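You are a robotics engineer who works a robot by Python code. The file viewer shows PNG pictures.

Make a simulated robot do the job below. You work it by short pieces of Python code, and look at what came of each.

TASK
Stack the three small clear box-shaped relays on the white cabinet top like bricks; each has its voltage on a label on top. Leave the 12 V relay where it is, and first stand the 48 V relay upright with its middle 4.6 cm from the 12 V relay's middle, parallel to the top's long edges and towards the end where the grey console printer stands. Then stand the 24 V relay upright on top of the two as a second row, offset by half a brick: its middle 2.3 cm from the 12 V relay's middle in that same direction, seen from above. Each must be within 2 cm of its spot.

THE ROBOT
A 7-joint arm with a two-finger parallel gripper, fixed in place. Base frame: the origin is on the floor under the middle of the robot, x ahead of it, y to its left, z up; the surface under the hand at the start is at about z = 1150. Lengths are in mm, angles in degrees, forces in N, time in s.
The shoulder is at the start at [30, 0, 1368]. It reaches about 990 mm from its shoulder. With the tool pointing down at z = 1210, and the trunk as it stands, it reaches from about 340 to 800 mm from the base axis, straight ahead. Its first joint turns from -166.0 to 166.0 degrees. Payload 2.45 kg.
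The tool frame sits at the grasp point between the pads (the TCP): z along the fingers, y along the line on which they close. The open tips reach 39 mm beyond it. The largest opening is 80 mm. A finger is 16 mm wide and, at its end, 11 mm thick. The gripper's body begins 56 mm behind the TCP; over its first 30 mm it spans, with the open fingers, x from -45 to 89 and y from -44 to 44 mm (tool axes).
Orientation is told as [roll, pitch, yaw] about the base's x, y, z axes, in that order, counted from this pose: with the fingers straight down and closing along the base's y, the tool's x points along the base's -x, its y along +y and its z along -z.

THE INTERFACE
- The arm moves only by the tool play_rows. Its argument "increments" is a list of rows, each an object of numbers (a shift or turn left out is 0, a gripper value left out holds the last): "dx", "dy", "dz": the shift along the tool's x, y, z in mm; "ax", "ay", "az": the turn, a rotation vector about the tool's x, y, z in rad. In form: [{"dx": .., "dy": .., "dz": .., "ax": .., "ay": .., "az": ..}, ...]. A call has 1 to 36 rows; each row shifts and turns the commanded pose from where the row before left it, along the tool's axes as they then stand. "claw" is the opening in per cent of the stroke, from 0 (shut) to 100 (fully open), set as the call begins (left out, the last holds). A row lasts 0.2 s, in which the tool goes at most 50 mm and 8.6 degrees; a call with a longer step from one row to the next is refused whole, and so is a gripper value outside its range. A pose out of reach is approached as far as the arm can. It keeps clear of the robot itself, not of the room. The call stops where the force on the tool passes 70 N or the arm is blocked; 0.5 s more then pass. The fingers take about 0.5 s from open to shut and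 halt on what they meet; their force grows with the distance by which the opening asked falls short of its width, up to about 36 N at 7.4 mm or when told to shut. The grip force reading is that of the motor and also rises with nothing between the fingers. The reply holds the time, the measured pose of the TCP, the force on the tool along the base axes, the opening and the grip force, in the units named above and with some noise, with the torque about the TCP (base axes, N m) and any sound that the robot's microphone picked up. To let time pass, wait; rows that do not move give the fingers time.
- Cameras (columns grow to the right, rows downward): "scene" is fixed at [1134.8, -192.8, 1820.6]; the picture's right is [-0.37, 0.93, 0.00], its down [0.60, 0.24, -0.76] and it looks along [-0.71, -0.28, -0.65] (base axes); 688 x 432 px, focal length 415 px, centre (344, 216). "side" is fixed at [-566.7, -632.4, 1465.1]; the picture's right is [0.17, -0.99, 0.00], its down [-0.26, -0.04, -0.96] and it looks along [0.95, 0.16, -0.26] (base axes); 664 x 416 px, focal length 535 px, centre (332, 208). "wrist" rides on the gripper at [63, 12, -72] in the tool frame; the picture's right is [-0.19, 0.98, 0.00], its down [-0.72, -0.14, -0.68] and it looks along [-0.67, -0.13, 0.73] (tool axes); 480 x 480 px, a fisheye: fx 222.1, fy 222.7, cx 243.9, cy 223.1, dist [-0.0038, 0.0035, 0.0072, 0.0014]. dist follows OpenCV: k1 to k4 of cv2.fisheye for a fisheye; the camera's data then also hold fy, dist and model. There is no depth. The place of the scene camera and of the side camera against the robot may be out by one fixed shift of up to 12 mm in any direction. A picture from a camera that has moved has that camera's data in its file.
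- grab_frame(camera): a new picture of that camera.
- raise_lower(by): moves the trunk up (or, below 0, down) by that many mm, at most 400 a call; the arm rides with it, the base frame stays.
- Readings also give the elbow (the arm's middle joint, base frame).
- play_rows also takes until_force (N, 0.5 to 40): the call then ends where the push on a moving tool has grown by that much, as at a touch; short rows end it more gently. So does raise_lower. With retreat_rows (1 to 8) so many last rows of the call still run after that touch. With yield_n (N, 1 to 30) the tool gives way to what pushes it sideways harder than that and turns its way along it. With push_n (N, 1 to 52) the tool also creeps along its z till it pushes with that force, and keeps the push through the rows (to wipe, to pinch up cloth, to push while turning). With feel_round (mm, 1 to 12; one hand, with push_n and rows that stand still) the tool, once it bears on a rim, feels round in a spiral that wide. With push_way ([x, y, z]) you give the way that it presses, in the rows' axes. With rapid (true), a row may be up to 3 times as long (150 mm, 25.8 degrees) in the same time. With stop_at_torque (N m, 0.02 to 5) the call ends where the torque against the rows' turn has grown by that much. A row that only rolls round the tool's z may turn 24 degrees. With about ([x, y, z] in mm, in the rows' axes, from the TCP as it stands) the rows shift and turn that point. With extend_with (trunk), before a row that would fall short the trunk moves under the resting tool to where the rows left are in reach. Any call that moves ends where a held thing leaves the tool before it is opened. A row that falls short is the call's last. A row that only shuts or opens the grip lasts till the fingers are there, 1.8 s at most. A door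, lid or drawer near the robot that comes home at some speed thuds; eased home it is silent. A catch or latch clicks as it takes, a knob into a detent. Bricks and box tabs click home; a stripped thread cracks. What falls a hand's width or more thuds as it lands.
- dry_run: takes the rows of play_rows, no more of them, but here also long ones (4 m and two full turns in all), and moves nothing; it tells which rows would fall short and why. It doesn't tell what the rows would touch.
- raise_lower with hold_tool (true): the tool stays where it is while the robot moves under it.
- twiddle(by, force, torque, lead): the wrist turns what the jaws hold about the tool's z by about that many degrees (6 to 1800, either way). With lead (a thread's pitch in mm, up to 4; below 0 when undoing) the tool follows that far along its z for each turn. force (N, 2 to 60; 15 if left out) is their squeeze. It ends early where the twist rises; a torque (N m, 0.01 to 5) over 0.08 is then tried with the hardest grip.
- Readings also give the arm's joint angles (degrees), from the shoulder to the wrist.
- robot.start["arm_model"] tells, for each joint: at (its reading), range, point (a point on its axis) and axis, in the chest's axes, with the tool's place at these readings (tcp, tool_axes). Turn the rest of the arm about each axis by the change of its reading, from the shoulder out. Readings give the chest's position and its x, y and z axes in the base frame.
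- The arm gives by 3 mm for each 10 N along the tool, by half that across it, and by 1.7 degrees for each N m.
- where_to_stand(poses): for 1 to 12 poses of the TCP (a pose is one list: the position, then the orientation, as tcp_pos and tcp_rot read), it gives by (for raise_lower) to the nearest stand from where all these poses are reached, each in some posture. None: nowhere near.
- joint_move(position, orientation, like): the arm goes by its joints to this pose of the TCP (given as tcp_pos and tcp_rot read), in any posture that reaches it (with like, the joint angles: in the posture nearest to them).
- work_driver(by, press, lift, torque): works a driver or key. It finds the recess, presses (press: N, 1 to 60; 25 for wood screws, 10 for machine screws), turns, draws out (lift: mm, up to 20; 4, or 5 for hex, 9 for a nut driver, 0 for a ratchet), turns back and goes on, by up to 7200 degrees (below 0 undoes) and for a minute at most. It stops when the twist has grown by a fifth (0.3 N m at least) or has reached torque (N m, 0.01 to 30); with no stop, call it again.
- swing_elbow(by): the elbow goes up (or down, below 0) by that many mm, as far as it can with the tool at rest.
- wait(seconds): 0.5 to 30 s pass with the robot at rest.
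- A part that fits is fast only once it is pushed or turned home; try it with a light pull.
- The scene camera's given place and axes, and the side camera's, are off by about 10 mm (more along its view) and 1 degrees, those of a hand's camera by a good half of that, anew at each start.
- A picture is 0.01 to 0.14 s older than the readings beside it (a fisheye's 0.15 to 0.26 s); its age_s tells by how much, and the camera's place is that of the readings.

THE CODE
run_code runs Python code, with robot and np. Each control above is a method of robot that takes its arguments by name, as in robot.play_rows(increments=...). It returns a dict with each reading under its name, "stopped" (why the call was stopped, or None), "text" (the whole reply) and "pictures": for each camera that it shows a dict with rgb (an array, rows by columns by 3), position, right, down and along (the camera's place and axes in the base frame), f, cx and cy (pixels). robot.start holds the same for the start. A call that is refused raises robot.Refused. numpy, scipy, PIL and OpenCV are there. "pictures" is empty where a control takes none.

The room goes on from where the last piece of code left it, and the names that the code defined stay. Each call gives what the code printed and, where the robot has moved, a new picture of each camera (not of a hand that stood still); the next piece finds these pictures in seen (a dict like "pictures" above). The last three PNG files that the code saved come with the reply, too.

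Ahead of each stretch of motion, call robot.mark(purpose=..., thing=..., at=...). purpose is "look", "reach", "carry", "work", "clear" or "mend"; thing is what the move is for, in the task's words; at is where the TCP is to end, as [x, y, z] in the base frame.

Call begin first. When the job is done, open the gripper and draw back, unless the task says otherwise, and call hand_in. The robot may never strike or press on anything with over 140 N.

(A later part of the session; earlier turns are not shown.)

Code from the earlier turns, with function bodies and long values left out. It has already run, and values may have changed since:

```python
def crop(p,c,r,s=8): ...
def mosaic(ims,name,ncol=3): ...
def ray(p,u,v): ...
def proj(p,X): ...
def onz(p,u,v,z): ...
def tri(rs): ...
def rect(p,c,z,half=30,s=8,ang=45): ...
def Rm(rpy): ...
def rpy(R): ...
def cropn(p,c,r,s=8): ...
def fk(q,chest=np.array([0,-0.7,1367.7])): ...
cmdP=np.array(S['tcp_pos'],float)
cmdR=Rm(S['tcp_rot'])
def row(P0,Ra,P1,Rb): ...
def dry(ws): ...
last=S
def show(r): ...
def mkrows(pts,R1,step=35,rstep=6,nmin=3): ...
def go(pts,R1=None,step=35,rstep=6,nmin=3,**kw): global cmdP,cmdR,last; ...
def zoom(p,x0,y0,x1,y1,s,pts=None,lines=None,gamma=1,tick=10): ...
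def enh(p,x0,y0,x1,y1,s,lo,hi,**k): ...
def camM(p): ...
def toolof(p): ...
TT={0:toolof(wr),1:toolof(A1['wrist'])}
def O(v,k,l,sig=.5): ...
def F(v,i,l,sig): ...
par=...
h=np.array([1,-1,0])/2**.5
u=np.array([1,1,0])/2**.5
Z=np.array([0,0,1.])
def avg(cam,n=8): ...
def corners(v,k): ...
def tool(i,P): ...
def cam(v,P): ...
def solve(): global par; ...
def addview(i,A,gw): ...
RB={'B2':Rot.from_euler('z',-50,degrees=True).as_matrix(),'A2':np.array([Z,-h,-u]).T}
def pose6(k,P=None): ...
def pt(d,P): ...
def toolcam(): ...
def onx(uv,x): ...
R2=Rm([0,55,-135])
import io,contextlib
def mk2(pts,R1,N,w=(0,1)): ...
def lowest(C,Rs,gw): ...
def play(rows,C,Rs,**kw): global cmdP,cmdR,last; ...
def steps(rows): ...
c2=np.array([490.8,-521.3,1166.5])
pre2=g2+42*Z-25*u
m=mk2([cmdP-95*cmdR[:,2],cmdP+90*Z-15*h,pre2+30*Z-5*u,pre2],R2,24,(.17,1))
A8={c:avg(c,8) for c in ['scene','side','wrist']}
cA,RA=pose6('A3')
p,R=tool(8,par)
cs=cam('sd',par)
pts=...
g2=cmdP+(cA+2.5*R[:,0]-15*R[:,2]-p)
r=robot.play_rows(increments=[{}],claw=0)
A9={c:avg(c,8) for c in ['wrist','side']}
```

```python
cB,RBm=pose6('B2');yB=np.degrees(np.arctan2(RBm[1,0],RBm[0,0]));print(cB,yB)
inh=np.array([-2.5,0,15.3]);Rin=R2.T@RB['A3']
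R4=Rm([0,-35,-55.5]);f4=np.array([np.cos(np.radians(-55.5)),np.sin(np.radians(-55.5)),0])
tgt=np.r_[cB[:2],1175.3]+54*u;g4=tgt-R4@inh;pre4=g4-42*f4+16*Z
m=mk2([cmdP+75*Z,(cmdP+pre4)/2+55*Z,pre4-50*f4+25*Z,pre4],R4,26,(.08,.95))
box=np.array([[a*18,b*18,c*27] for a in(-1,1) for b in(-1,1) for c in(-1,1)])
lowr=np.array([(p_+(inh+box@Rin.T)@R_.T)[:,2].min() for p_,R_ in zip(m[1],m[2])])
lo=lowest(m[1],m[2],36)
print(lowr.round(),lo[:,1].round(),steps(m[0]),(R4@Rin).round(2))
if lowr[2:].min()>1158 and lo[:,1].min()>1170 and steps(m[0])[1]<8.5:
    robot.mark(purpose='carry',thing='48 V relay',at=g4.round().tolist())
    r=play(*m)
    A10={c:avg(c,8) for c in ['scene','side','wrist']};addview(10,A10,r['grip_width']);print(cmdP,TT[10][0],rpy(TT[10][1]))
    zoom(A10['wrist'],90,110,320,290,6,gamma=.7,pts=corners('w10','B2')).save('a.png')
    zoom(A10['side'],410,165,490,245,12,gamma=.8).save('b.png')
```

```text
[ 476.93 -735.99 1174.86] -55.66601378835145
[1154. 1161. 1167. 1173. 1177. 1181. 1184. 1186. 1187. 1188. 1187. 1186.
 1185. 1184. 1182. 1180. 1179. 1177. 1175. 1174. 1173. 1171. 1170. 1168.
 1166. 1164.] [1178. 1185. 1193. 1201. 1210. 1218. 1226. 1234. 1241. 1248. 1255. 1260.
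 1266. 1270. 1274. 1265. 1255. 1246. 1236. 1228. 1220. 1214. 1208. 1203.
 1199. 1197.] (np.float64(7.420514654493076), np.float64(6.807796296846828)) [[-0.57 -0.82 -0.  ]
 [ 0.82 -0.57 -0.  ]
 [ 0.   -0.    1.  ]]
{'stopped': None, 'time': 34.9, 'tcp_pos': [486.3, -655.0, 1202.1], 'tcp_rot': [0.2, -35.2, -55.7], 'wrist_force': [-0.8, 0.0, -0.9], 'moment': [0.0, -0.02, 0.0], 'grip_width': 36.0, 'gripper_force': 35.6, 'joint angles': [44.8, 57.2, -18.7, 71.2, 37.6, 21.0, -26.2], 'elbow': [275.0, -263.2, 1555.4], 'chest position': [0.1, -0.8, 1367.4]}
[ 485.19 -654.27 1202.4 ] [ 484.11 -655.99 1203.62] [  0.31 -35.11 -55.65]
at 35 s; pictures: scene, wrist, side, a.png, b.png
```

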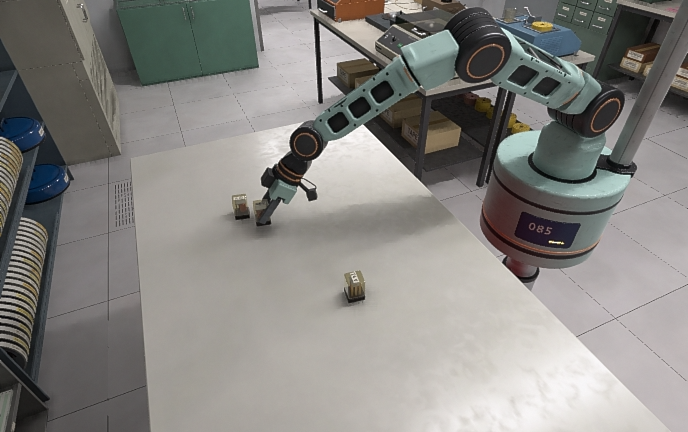

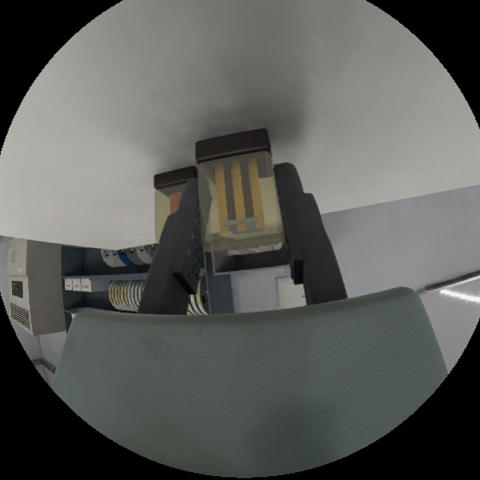

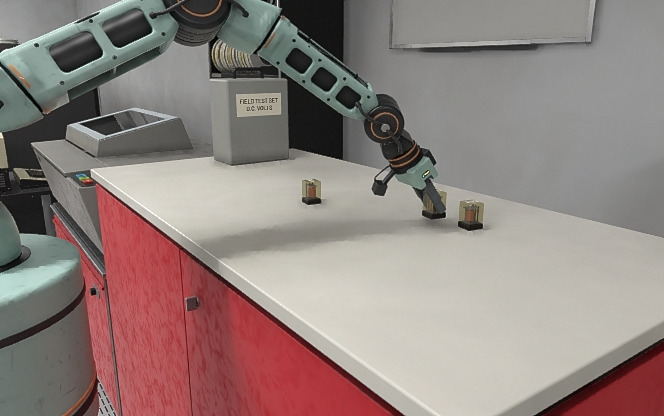

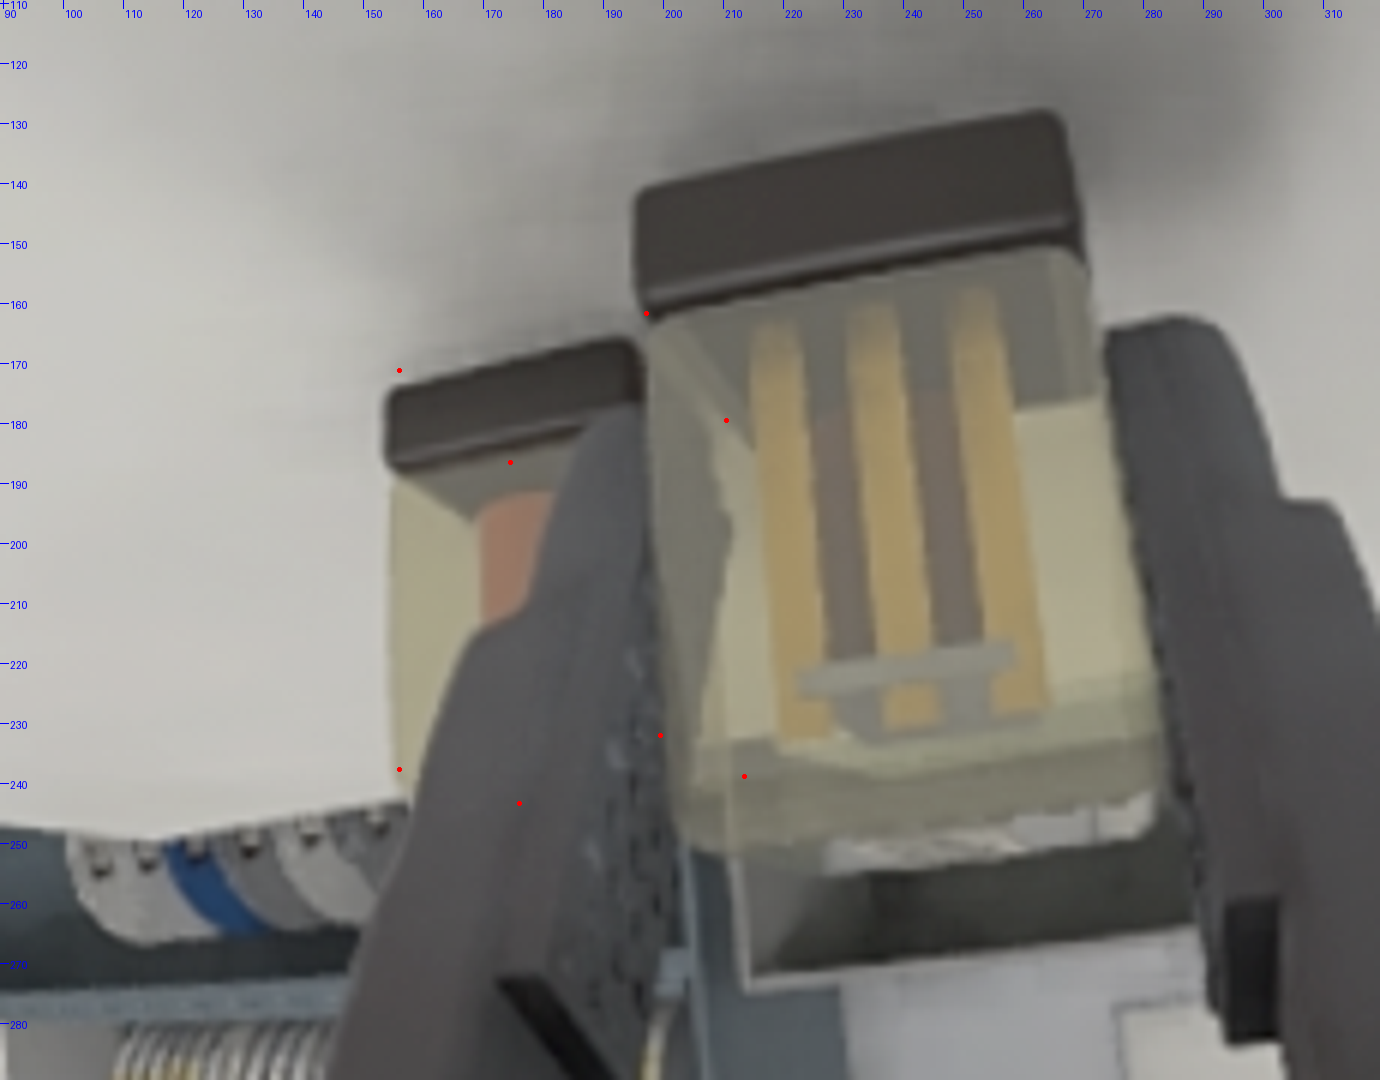

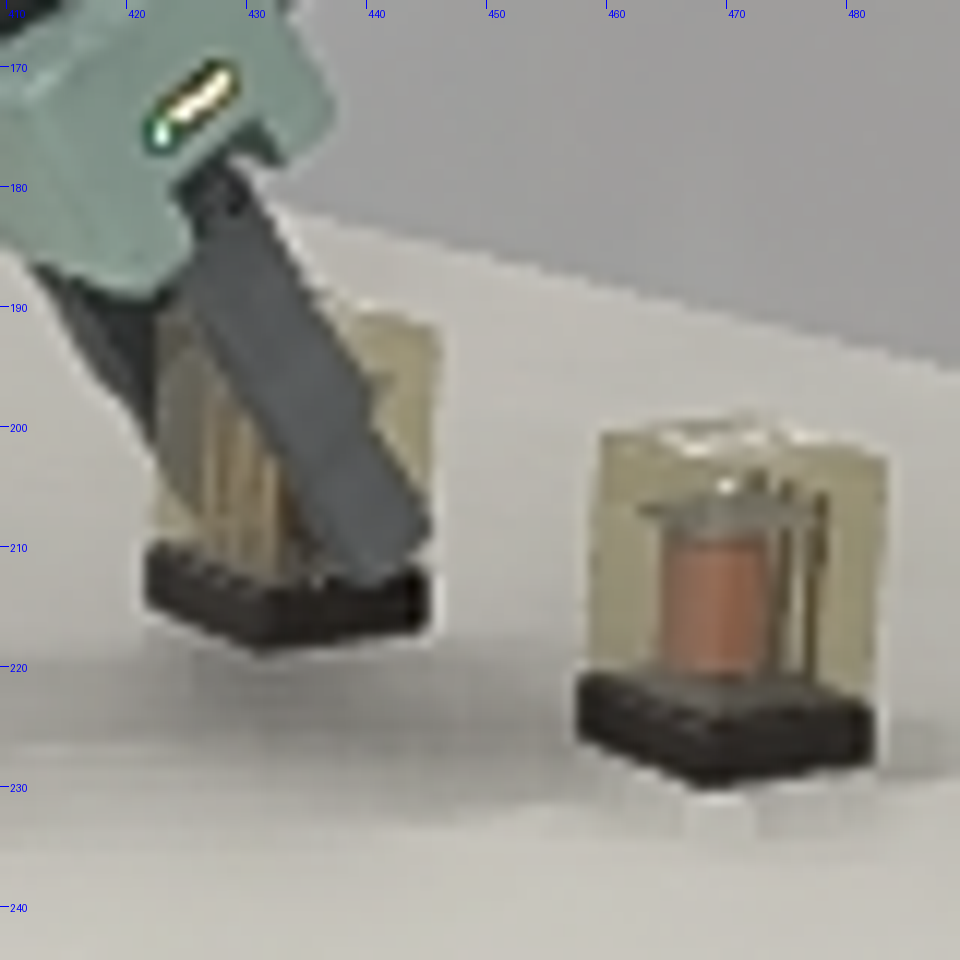

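```python
TT[10]=((TT[10][0]+np.array(last['tcp_pos']))/2,TT[10][1])
O('w10','B2',[(-1,-1,'b',153.5,174),(-1,1,'b',195.3,164.5)],.7)
RB['A4']=R4@Rin;par['A4']=np.r_[TT[10][0]+R4@inh,0,0,0]
O('w10','A4',[(1,1,'b',195.3,141),(1,-1,'b',266.5,126.8),(1,1,'t',202.5,252),(1,-1,'t',284,241)],.7)
O('sd','A4',[(1,-1,'b',421.4,215),(1,1,'b',431,219.5),(-1,1,'b',445.3,217),(-1,1,'t',446.5,191.5)])
with contextlib.redirect_stdout(io.StringIO()): solve()
p,R=tool(10,par);cB,RBm=pose6('B2');cA,RA=pose6('A4')
print(par['A4'],par['e10'],p,cmdP,'\nB',cB,R.T@(cB-p),'A in hand',R.T@(cA-p))
n4=np.cross(Z,f4);print((cA-cB)@f4,(cA-cB)@n4,(cA-cB)[2])
```

```text
[ 491.86 -663.63 1191.14    0.62    0.12    0.99] [ 0.19 -0.01 -1.32 -0.05 -0.01  0.04] [ 485.4  -655.51 1201.54] [ 485.19 -654.27 1202.4 ] 
B [ 476.63 -735.68 1175.42] [-34.99 -52.8   56.33] A in hand [-2.48  0.68 14.47]
-50.74734809968942 53.35826158921406 15.718329336981697
at 35 s; pictures: none, as the robot has not moved
```

```python
g4=cmdP+40.3*f4+0.2*n4-15.7*Z
robot.mark(purpose='carry',thing='48 V relay',at=g4.round().tolist())
r=go([g4-12*f4+9*Z,g4+3*Z],step=10)
def touch(d,n,f=2.5):
    C=np.array([cmdP-Z*d*(i+1) for i in range(n)]);rows=[row(cmdP,cmdR,cmdP-Z*d,cmdR)]*n
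    return play(rows,C,[cmdR]*n,until_force=f)
if not r['stopped']: r=touch(0.7,8)
A11={c:avg(c,8) for c in ['scene','side','wrist']};addview(11,A11,r['grip_width']);print(cmdP,TT[11][0],rpy(TT[11][1]))
zoom(A11['wrist'],90,110,320,290,6,gamma=.7,pts=corners('w11','B2')).save('a.png')
mosaic([zoom(A11['side'],425,180,485,240,12,gamma=.8,pts=corners('sd','B2')),zoom(A11['scene'],220,180,280,240,12,gamma=.8,pts=corners('sc','B2'))],'b.png',2)
```

```text
{'stopped': None, 'time': 36.6, 'tcp_pos': [510.4, -686.9, 1190.0], 'tcp_rot': [0.2, -35.2, -55.7], 'wrist_force': [0.5, 0.3, 0.6], 'moment': [-0.03, 0.01, 0.01], 'grip_width': 36.0, 'gripper_force': 35.7, 'joint angles': [45.1, 64.9, -21.9, 57.7, 36.5, 27.1, -21.0], 'elbow': [288.0, -282.9, 1507.5], 'chest position': [0.1, -1.0, 1367.4]}
{'stopped': "stopped in row 7: the force on the tool changed by as much as was asked; the commanded pose now lies on the row's line, as far along as the tool got", 'time': 38.5, 'tcp_pos': [509.2, -688.8, 1188.5], 'tcp_rot': [0.2, -35.2, -55.7], 'wrist_force': [0.5, -0.9, -0.9], 'moment': [0.01, 0.02, 0.04], 'grip_width': 36.0, 'gripper_force': 36.1, 'joint angles': [45.2, 65.2, -21.9, 57.5, 36.5, 27.0, -20.9], 'elbow': [286.8, -279.4, 1503.6], 'chest position': [-0.1, -0.8, 1367.4]}
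time: 38.5
tcp_pos: [509.2, -688.8, 1188.5]
tcp_rot: [0.2, -35.2, -55.7]
wrist_force: [0.5, -0.9, -0.9]
moment: [0.01, 0.02, 0.04]
grip_width: 36.0
gripper_force: 36.1
joint angles: [45.2, 65.2, -21.9, 57.5, 36.5, 27.0, -20.9]
elbow: [286.8, -279.4, 1503.6]
joints allow a turn about the tool's z of: [210.0, -200.0]
trunk travel left (down, up): [-397.0, 143.0]
chest position: [-0.1, -0.8, 1367.4]
chest axes: [[1.0, 0.0001, -0.0003], [-0.0001, 1.0, 0.0002], [0.0003, -0.0002, 1.0]]
stopped in row 7: the force on the tool changed by as much as was asked; the commanded pose now lies on the row's line, as far along as the tool got
[ 509.2 -688.8 1188.5] [ 511.96 -689.13 1186.57] [  0.17 -35.01 -55.51]
at 39 s; pictures: scene, wrist, side, a.png, b.png
```

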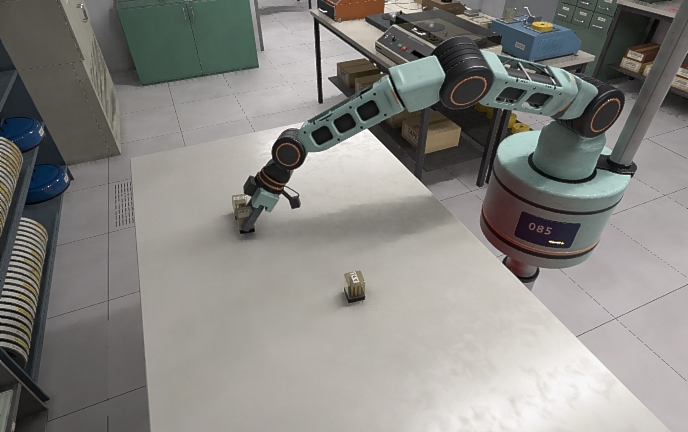

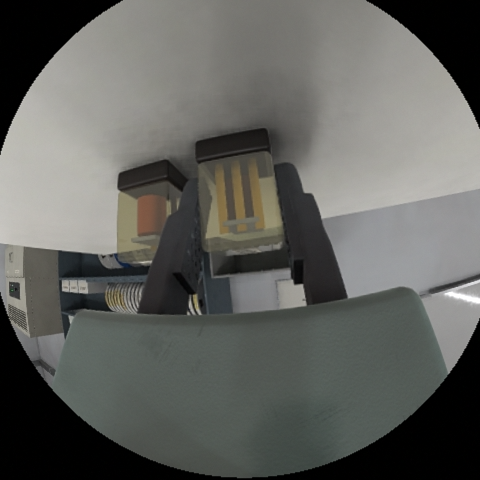

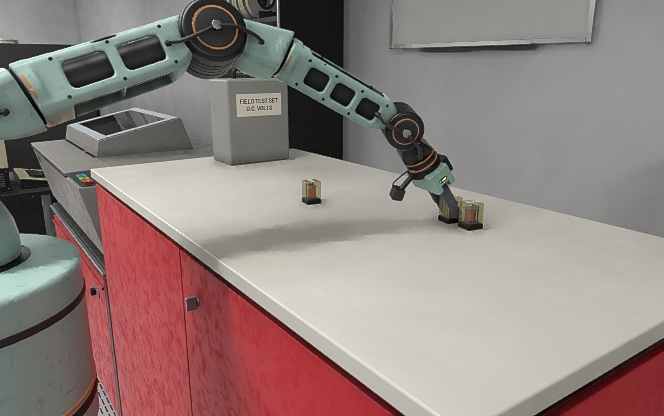

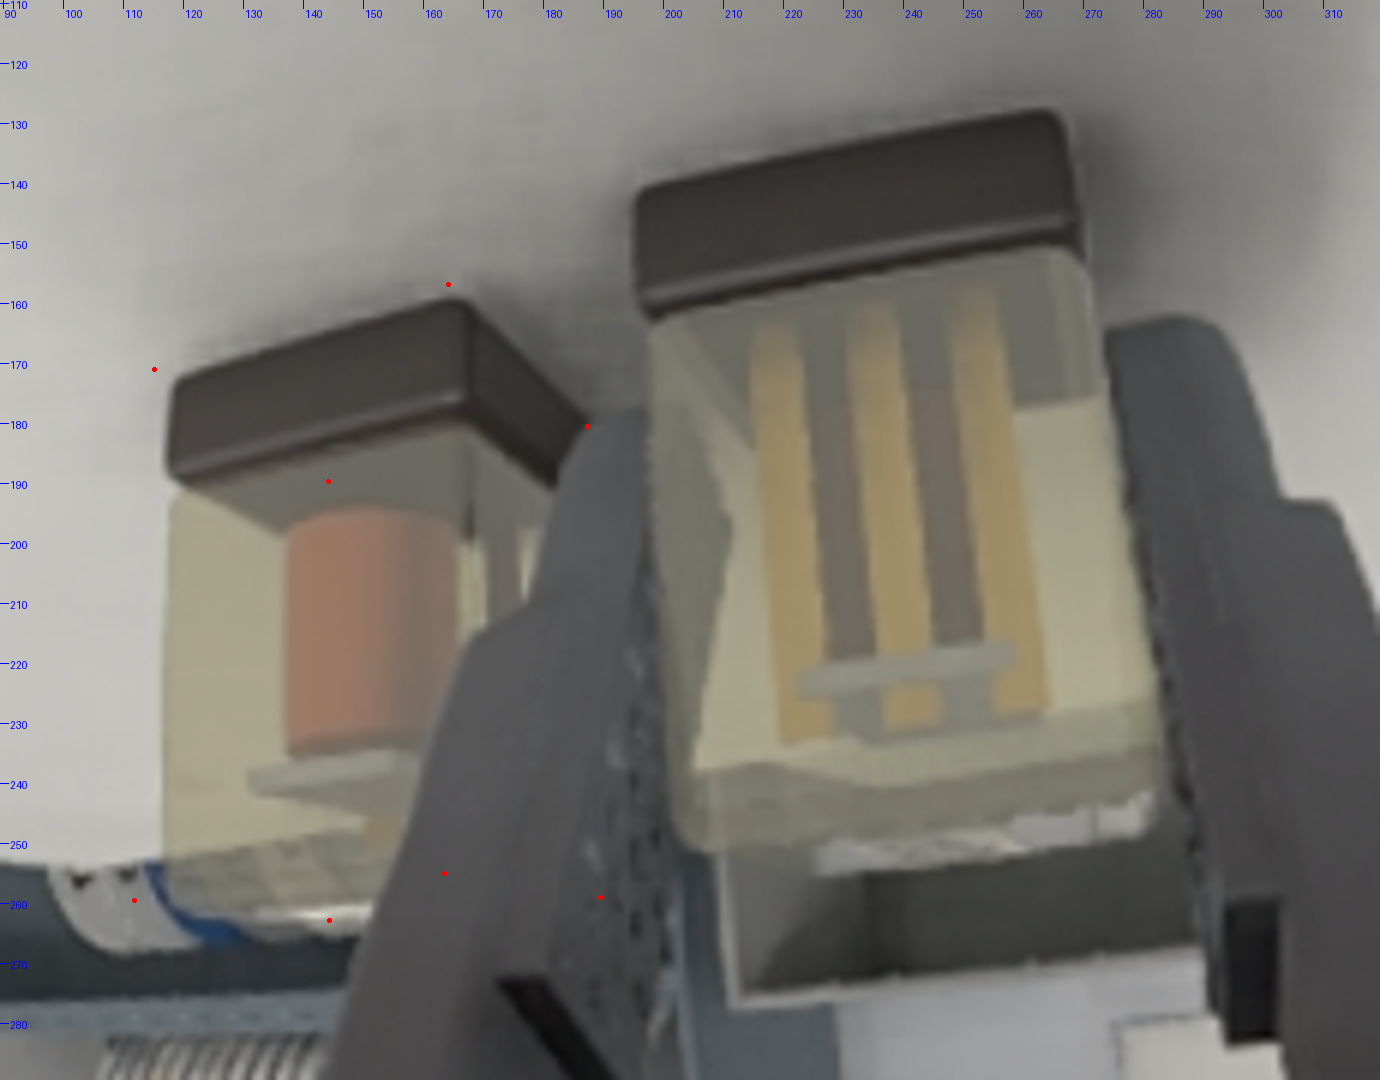

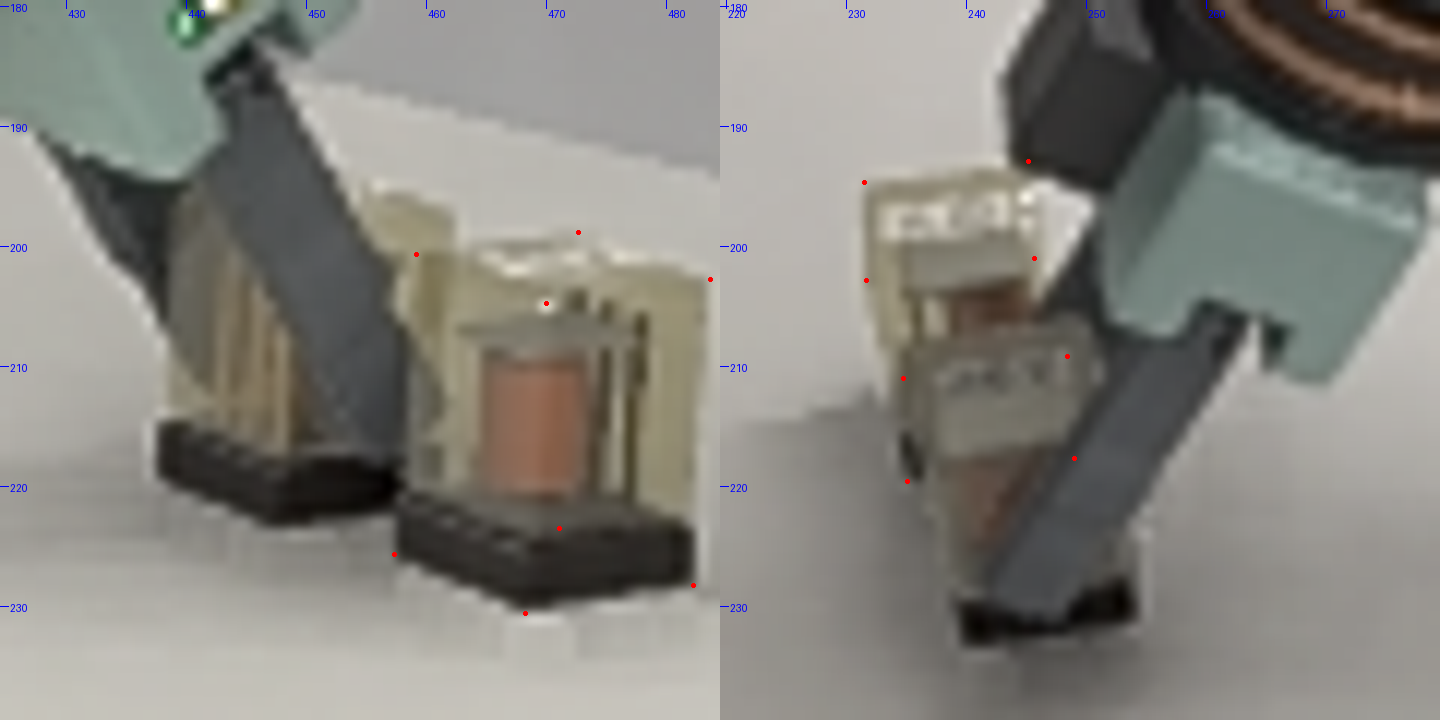

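```python
TT[11]=((TT[11][0]+np.array(last['tcp_pos']))/2,TT[11][1])
O('w11','B2',[(-1,-1,'b',118.3,172.3),(-1,1,'b',166.5,158.3),(-1,-1,'t',116.3,260.5)],.7)
RB['A5']=R4@Rin;par['A5']=np.r_[TT[11][0]+R4@inh,0,0,0]
O('w11','A5',[(1,1,'b',195.3,141),(1,-1,'b',266.5,126.8),(1,1,'t',202.5,252),(1,-1,'t',284,241)],.7)
O('sd','A5',[(1,-1,'b',437.5,219.5),(1,1,'b',447.3,223.6),(-1,1,'t',462.5,197)])
O('sc','A5',[(-1,-1,'b',239.5,233.4),(1,-1,'b',254.4,231.3)])
with contextlib.redirect_stdout(io.StringIO()): solve()
p,R=tool(11,par);cB,RBm=pose6('B2');cA,RA=pose6('A5')
print(par['A5'],par['e11'],p,'\nB',par['B2'],R.T@(cB-p),'A in hand',R.T@(cA-p))
print((cA-cB)@f4,(cA-cB)@n4,(cA-cB)[2],'u,h',(cA-cB)@u,(cA-cB)@h)
```

```text
[ 516.65 -697.13 1176.09    0.49    0.2     0.25] [-0.3   0.16 -1.04 -0.01 -0.05 -0.08] [ 510.28 -688.81 1186.49] 
B [ 476.83 -735.7  1175.77   -0.27   -0.47   -5.74] [-10.05 -54.17  19.95] A in hand [-2.6   0.5  14.53]
-9.228422735813137 54.66784967093812 0.32628791468118834 u,h 55.43417794164301 0.88853236824609
at 39 s; pictures: none, as the robot has not moved
```

```python
cmdP=np.r_[g4[:2],1187.2];cmdR=R4
back=cmdP-62*R4[:,2]
robot.mark(purpose='clear',thing='48 V relay',at=back.round().tolist())
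r=robot.play_rows(increments=[{}],claw=50.5);show(r)
if r['grip_width']>38.5 and r['gripper_force']<3:
    r=go([back],step=16)
    R5=Rm([0,-30,par['C'][2]-90]);cC=np.r_[par['C'][:2],1175.5];g5=cC-15*R5[:,2];pre5=g5-60*R5[:,2]
    robot.mark(purpose='reach',thing='24 V relay',at=g5.round().tolist())
    r=go([cmdP-35*f4+20*Z,pre5-25*R5[:,2]-30*u,pre5],R5,step=42,claw=70)
    A12={c:avg(c,8) for c in ['scene','side','wrist']};addview(12,A12,r['grip_width']);TT[12]=((TT[12][0]+np.array(last['tcp_pos']))/2,TT[12][1]);print(cmdP,TT[12][0],rpy(TT[12][1]))
    zoom(A12['wrist'],170,70,320,220,7,gamma=.7,pts=corners('w12','C')).save('a.png')
    mosaic([zoom(A12['side'],425,180,485,240,12,gamma=.8,pts=corners('sd','B2')+corners('sd','A5')),zoom(A12['scene'],220,180,280,240,12,gamma=.8,pts=corners('sc','B2')+corners('sc','A5'))],'b.png',2)
```

```text
{'stopped': None, 'time': 39.5, 'tcp_pos': [508.7, -688.7, 1188.4], 'tcp_rot': [0.2, -35.2, -55.7], 'wrist_force': [0.2, 0.6, -0.9], 'moment': [0.0, 0.02, 0.0], 'grip_width': 40.2, 'gripper_force': 0.0, 'joint angles': [45.2, 65.1, -21.8, 57.7, 36.5, 26.9, -21.0], 'elbow': [286.8, -279.4, 1503.6], 'chest position': [-0.1, -0.9, 1367.4]}
{'stopped': None, 'time': 41.2, 'tcp_pos': [488.9, -659.1, 1238.8], 'tcp_rot': [0.2, -35.2, -55.7], 'wrist_force': [0.5, 0.7, 0.4], 'moment': [-0.01, -0.02, 0.04], 'grip_width': 40.2, 'gripper_force': 0.0, 'joint angles': [43.9, 55.4, -21.0, 69.3, 35.8, 25.0, -23.5], 'elbow': [276.4, -254.8, 1567.2], 'chest position': [-0.2, -0.8, 1367.4]}
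{'stopped': None, 'time': 44.1, 'tcp_pos': [594.2, -354.3, 1241.2], 'tcp_rot': [-0.1, -30.2, -52.3], 'wrist_force': [0.6, 0.1, -0.3], 'moment': [-0.03, -0.02, 0.0], 'grip_width': 56.1, 'gripper_force': 0.0, 'joint angles': [3.6, 43.8, -35.4, 97.9, 33.0, 18.6, -1.5], 'elbow': [332.3, -40.3, 1639.7], 'chest position': [0.1, -0.5, 1367.9]}
[ 592.28 -352.88 1240.45] [ 593.87 -354.25 1241.02] [ -0.06 -30.16 -52.31]
at 44 s; pictures: scene, wrist, side, a.png, b.png
```

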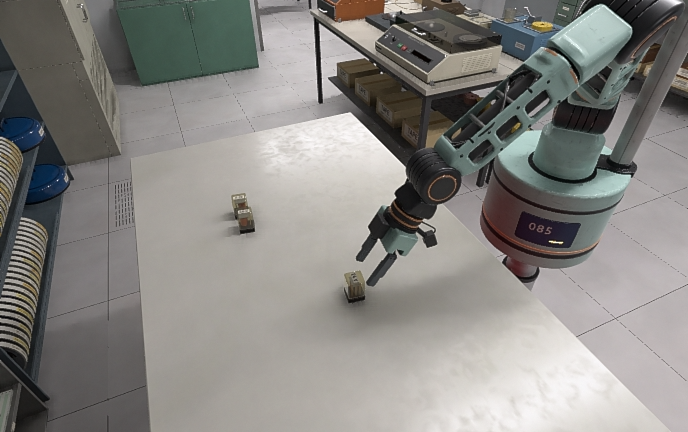

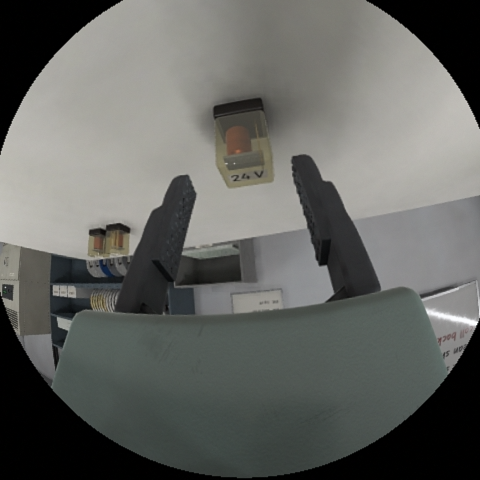

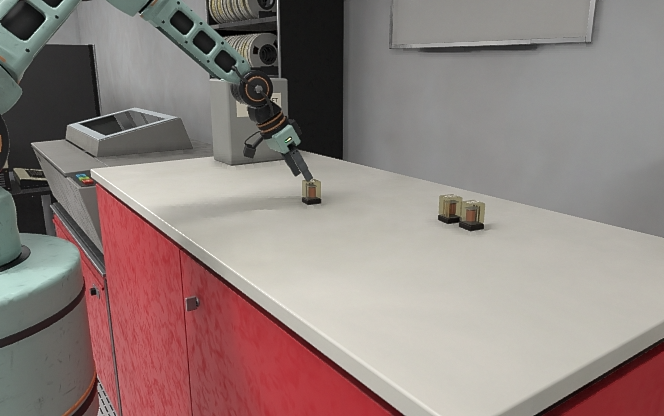

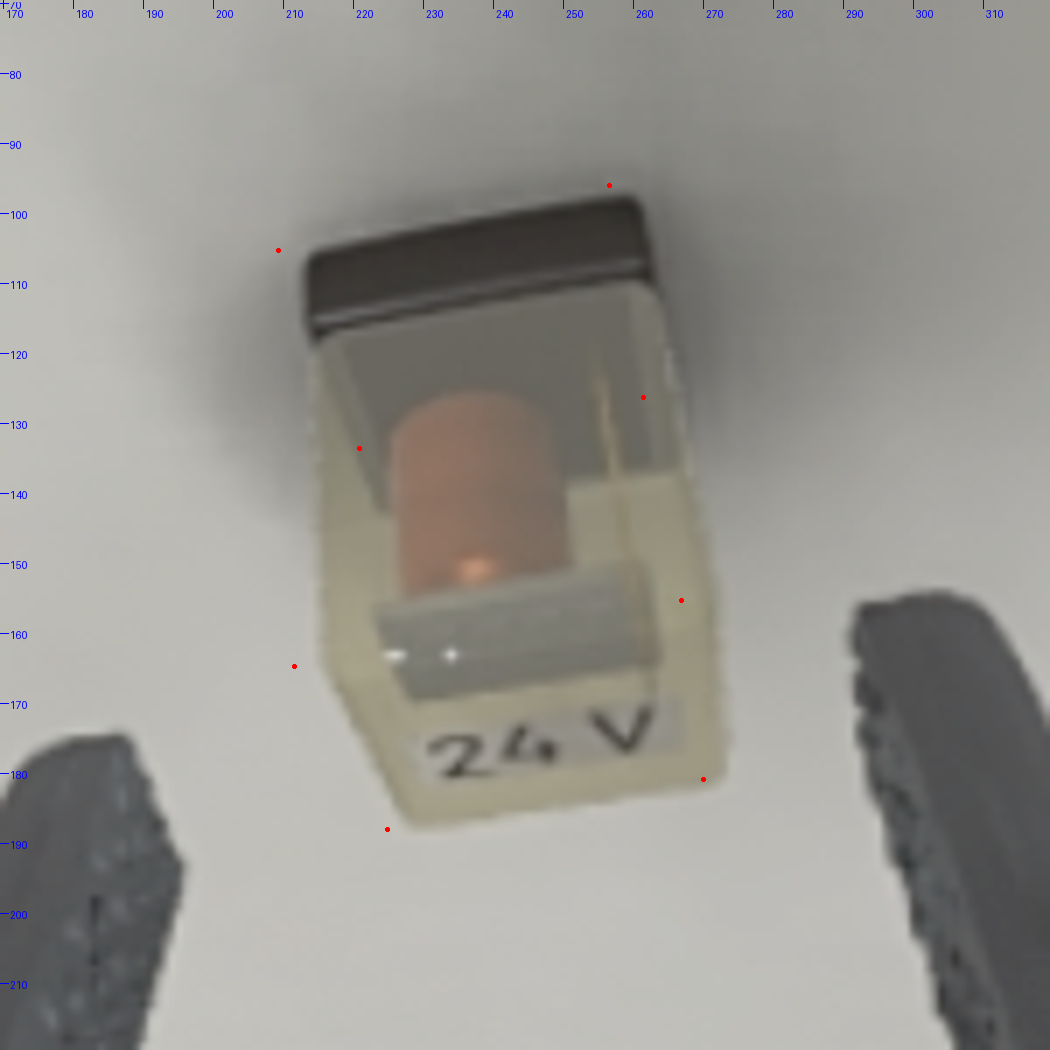

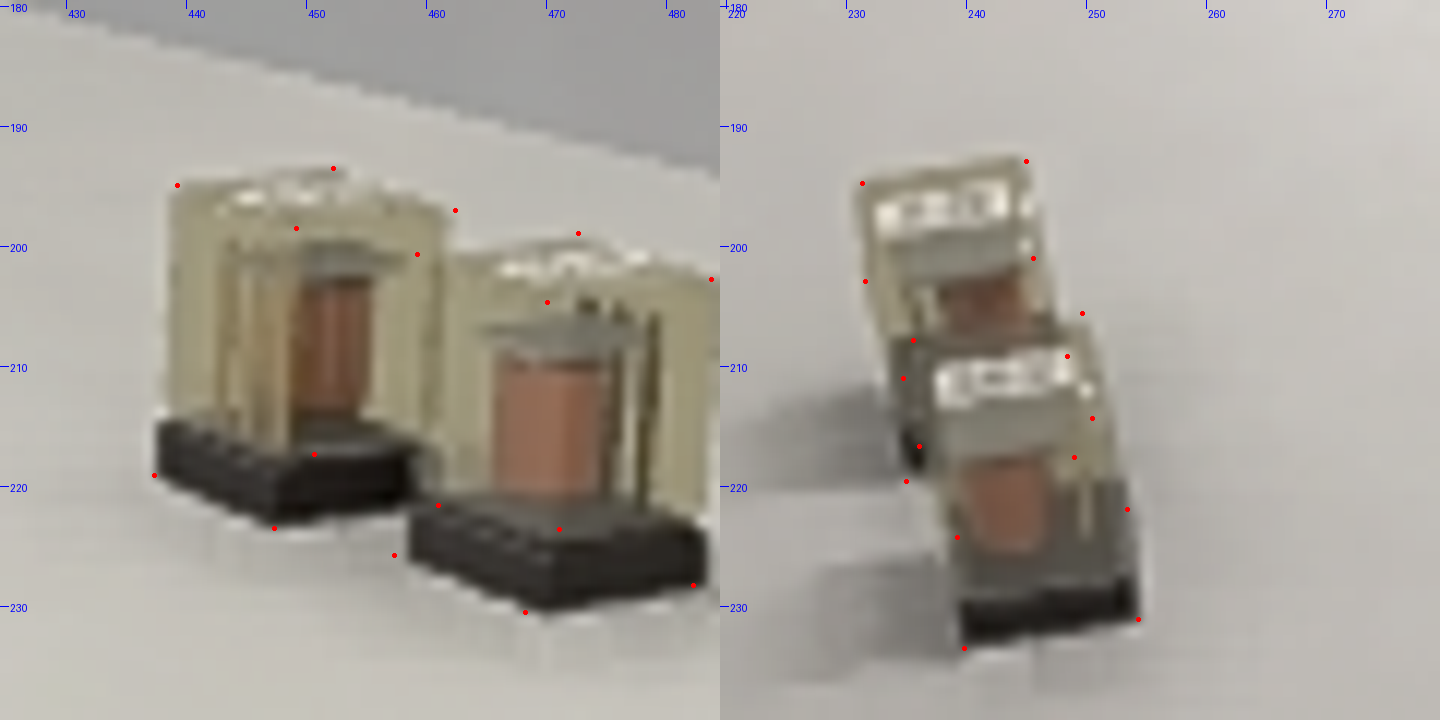

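```python
mosaic([zoom(A12['side'],432,185,490,243,12,gamma=.8,tick=5),zoom(A12['scene'],215,184,273,242,12,gamma=.8,tick=5)],'a.png',2)
zoom(A12['wrist'],80,212,140,267,16,gamma=.8,tick=5,pts=corners('w12','B2')+corners('w12','A5')).save('b.png')
```

```text
at 44 s; pictures: a.png, b.png
```

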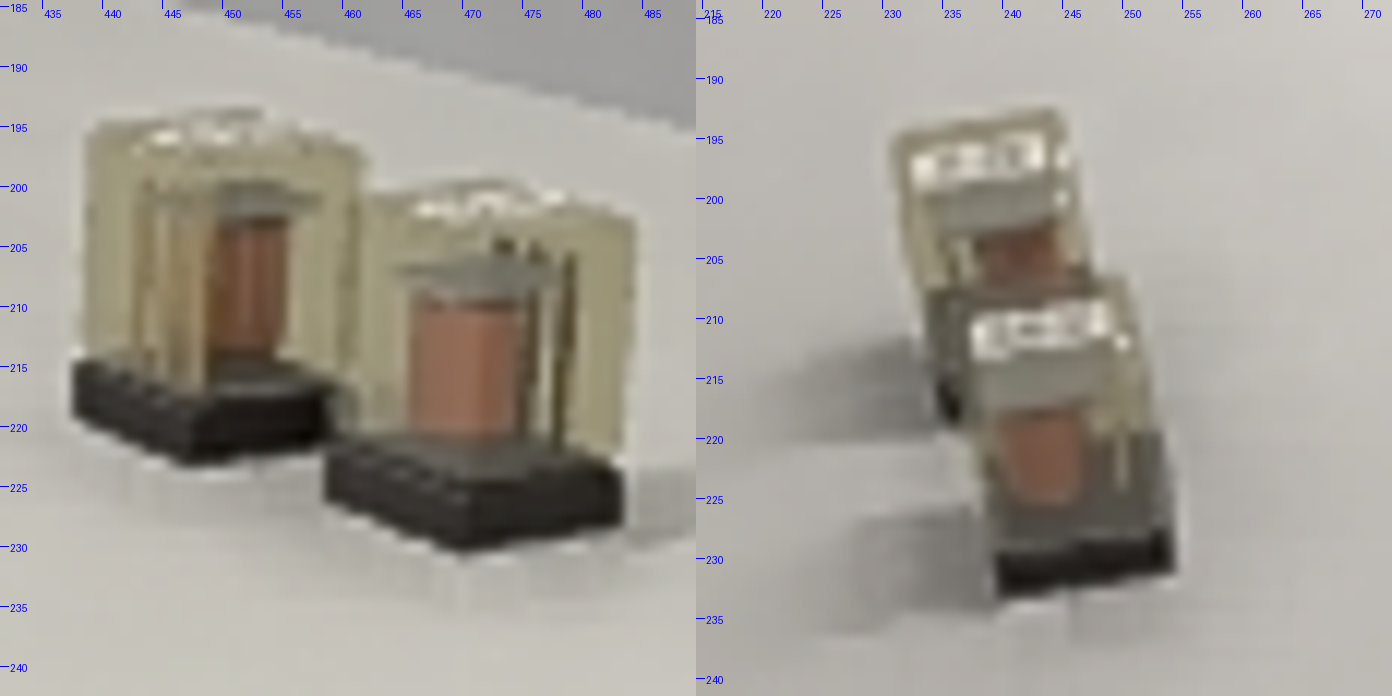

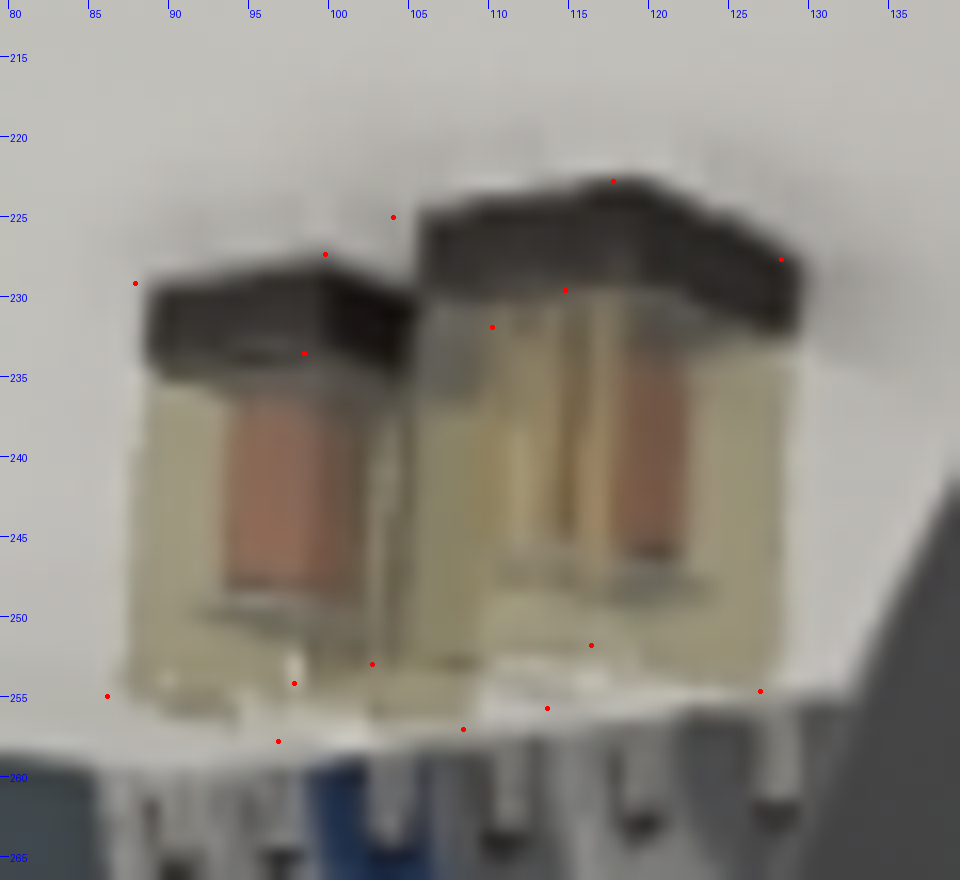

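```python
par['B3']=np.array([475,-738,-55.]);par['A6']=np.array([516.6,-697,124.7])
O('sd','B3',[(1,-1,'t',484.7,202.8),(-1,1,'b',458.5,226.3),(-1,-1,'b',470,231),(1,-1,'b',483.5,228.4)])
O('sc','B3',[(1,-1,'t',230.7,194.5),(-1,-1,'t',244.7,192.3),(1,1,'b',234.7,219)])
O('w12','B3',[(-1,-1,'b',88.7,229.3),(-1,1,'b',100,227.4),(-1,-1,'t',87,255)],.7)
O('sd','A6',[(1,-1,'b',437.5,219.3),(1,1,'b',447.3,223.6),(-1,1,'t',462.2,196.8),(1,-1,'t',438.8,195)])
O('sc','A6',[(-1,-1,'b',239.5,233.4),(1,-1,'b',254.4,231.3),(1,1,'t',250,206)])
O('w12','A6',[(1,1,'b',105.5,224.6),(1,-1,'b',119,222.3),(-1,-1,'b',129.6,227.6),(-1,-1,'t',128.3,254.3)],.7)
O('w12','C',[(-1,1,'b',213.2,105.7),(1,1,'b',260.7,96.7),(-1,-1,'t',227.7,188.5),(1,-1,'t',273.8,181),(-1,1,'t',215.3,165)],.7)
with contextlib.redirect_stdout(io.StringIO()): solve()
for k in ['B','B2','B3','A5','A6','C','dim','e12']:print(k,par[k])
v=lambda k:np.r_[par[k][:2],0]
for k in['B','B3']:
    d=v('A6')-v(k);print(k,'u,h',d@u,d@h,'n,f',d@n4,d@f4,'err',np.linalg.norm(d-46*u))
p,R=tool(12,par);print(R.T@(v('C')+1175.5*Z-p))
cs=cam('sc',par);cd=cam('sd',par)
for c,a,b in [(cs,(131,158),(150,431)),(cs,(351,112),(672,431)),(cd,(290,149),(663,237))]:
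    d=onz(c,*b,1149)-onz(c,*a,1149);print(np.degrees(np.arctan(d[1]/d[0])))
```

```text
B [ 473.54 -731.83  -45.87]
B2 [ 477.16 -736.06 1175.66   -0.27   -0.41   -5.82]
B3 [ 475.84 -738.18  -54.26]
A5 [ 517.06 -697.42 1175.96    0.44    0.22    0.17]
A6 [ 517.39 -697.2   124.32]
C [ 616.55 -382.42   37.43]
dim [  33.36   33.52   34.46   34.52 1201.95 1149.68]
e12 [-1.06 -0.3  -0.21 -0.04  0.11 -0.06]
B u,h 55.48982466961858 6.523050409898618 n,f 55.74937394552551 -3.6983960303151875 err 11.515509494163945
B3 u,h 58.35340556609831 0.4067945806109509 n,f 57.45040482010094 -10.234080759838193 err 12.360101573665291
[ 1.15  1.98 74.84]
44.82719934570933
45.20561789264071
46.10123292153011
at 44 s; pictures: none, as the robot has not moved
```

```python
g5=cmdP+(v('C')+1175.8*Z-15*R[:,2]-p)-0.4*R[:,1]
robot.mark(purpose='reach',thing='24 V relay',at=g5.round().tolist())
r=go([g5],step=17)
r=robot.play_rows(increments=[{}],claw=0);show(r)
A13={c:avg(c,8) for c in ['wrist']};addview(13,A13,r['grip_width']);TT[13]=((TT[13][0]+np.array(r['tcp_pos'])+np.array(last['tcp_pos']))/3,TT[13][1]);print(cmdP,TT[13][0],rpy(TT[13][1]))
zoom(A13['wrist'],150,110,330,290,6,gamma=.7,pts=corners('w13','C')).save('a.png')
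```

```text
{'stopped': None, 'time': 45.6, 'tcp_pos': [611.8, -376.5, 1188.9], 'tcp_rot': [-0.1, -30.2, -52.3], 'wrist_force': [0.6, 0.1, 0.1], 'moment': [-0.02, 0.0, 0.02], 'grip_width': 56.1, 'gripper_force': 0.1, 'joint angles': [8.8, 50.6, -30.6, 92.4, 34.6, 16.1, -2.6], 'elbow': [359.1, -68.6, 1599.0], 'chest position': [0.0, -0.7, 1367.8]}
{'stopped': None, 'time': 46.4, 'tcp_pos': [611.3, -376.9, 1188.6], 'tcp_rot': [-0.1, -30.2, -52.3], 'wrist_force': [0.6, 0.3, 0.1], 'moment': [0.03, -0.01, -0.01], 'grip_width': 35.9, 'gripper_force': 35.5, 'joint angles': [8.9, 50.6, -30.6, 92.4, 34.6, 16.1, -2.7], 'elbow': [359.1, -68.6, 1599.0], 'chest position': [0.0, -0.7, 1367.8]}
[ 611.15 -375.01 1188.42] [ 611.58 -376.42 1188.11] [ -0.11 -30.15 -52.34]
at 46 s; pictures: scene, wrist, side, a.png
```

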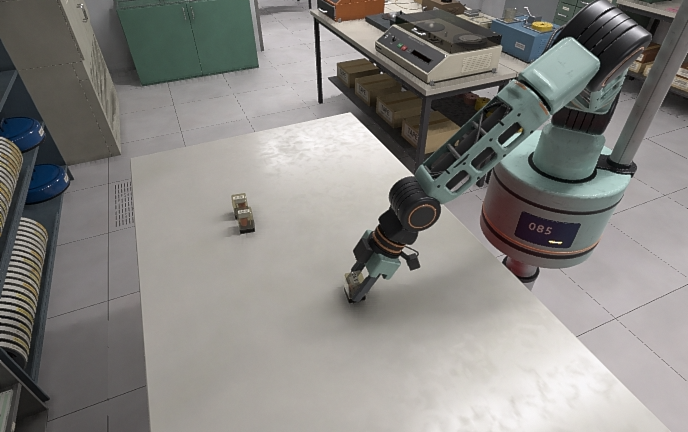

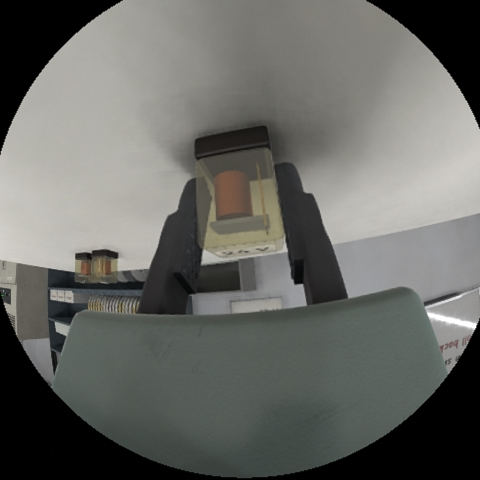

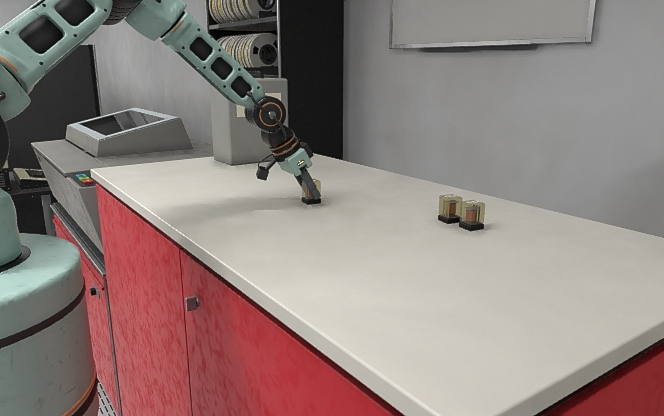

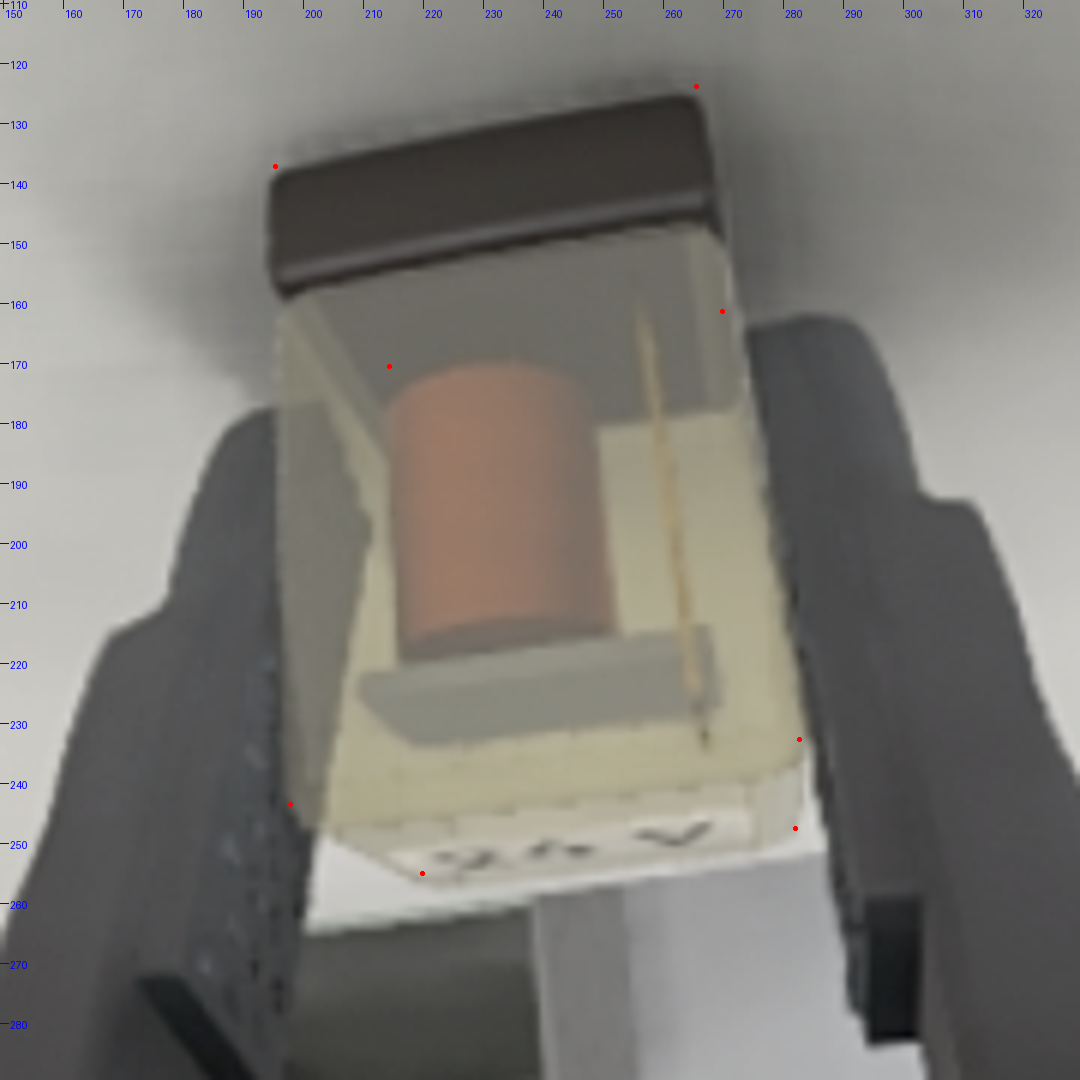

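```python
inC=TT[13][1].T@(v('C')+1176.3*Z-TT[13][0]);print(inC);zpick=cmdP[2]
R6=Rm([0,-30,-55]);mid=(v('B3')+v('A6'))/2
g6=mid-R6@inC-np.array([0.8,-1.1,0]);g6[2]=zpick+54;pre6=g6+12*Z
ctrl=[cmdP+95*Z-25*u,pre6-70*f4+25*u+35*Z,pre6]
rows,path=mkrows(ctrl,R6,30);print(np.c_[(path-g6)@u,(path-g6)@h,(path-g6)[:,2]].round().T)
robot.mark(purpose='carry',thing='24 V relay',at=g6.round().tolist())
r=go(ctrl,R6,step=30)
A14={c:avg(c,8) for c in ['scene','side','wrist']};addview(14,A14,r['grip_width']);TT[14]=((TT[14][0]+np.array(last['tcp_pos']))/2,TT[14][1]);print(cmdP,TT[14][0],rpy(TT[14][1]))
zoom(A14['wrist'],120,50,340,270,5,gamma=.7,pts=corners('w14','B3')+corners('w14','A6')).save('a.png')
mosaic([zoom(A14['side'],420,160,500,240,9,gamma=.8,tick=5),zoom(A14['scene'],208,168,280,240,10,gamma=.8,tick=5)],'b.png',2)
```

```text
[-0.81  0.3  14.13]
[[ 321.  318.  312.  300.  284.  264.  241.  216.  190.  163.  136.  110.
    85.   62.   43.   26.   14.    6.    1.    0.]
 [-152. -152. -151. -148. -144. -138. -130. -121. -111. -101.  -89.  -77.
   -65.  -53.  -40.  -28.  -18.   -8.   -2.    0.]
 [ -51.  -44.  -33.  -20.   -8.    2.   11.   19.   24.   28.   31.   32.
    31.   30.   27.   24.   20.   16.   13.   12.]]
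{'stopped': None, 'time': 50.8, 'tcp_pos': [492.0, -711.1, 1254.6], 'tcp_rot': [-0.1, -30.0, -55.2], 'wrist_force': [-0.1, -1.2, -1.1], 'moment': [-0.01, 0.04, -0.02], 'grip_width': 35.9, 'gripper_force': 35.6, 'joint angles': [47.6, 64.9, -26.2, 46.4, 33.3, 43.6, -16.7], 'elbow': [276.4, -294.4, 1509.4], 'chest position': [0.0, -1.0, 1367.3]}
[ 491.12 -710.4  1254.42] [ 491.94 -711.91 1254.74] [  0.06 -30.08 -55.11]
at 51 s; pictures: scene, wrist, side, a.png, b.png
```

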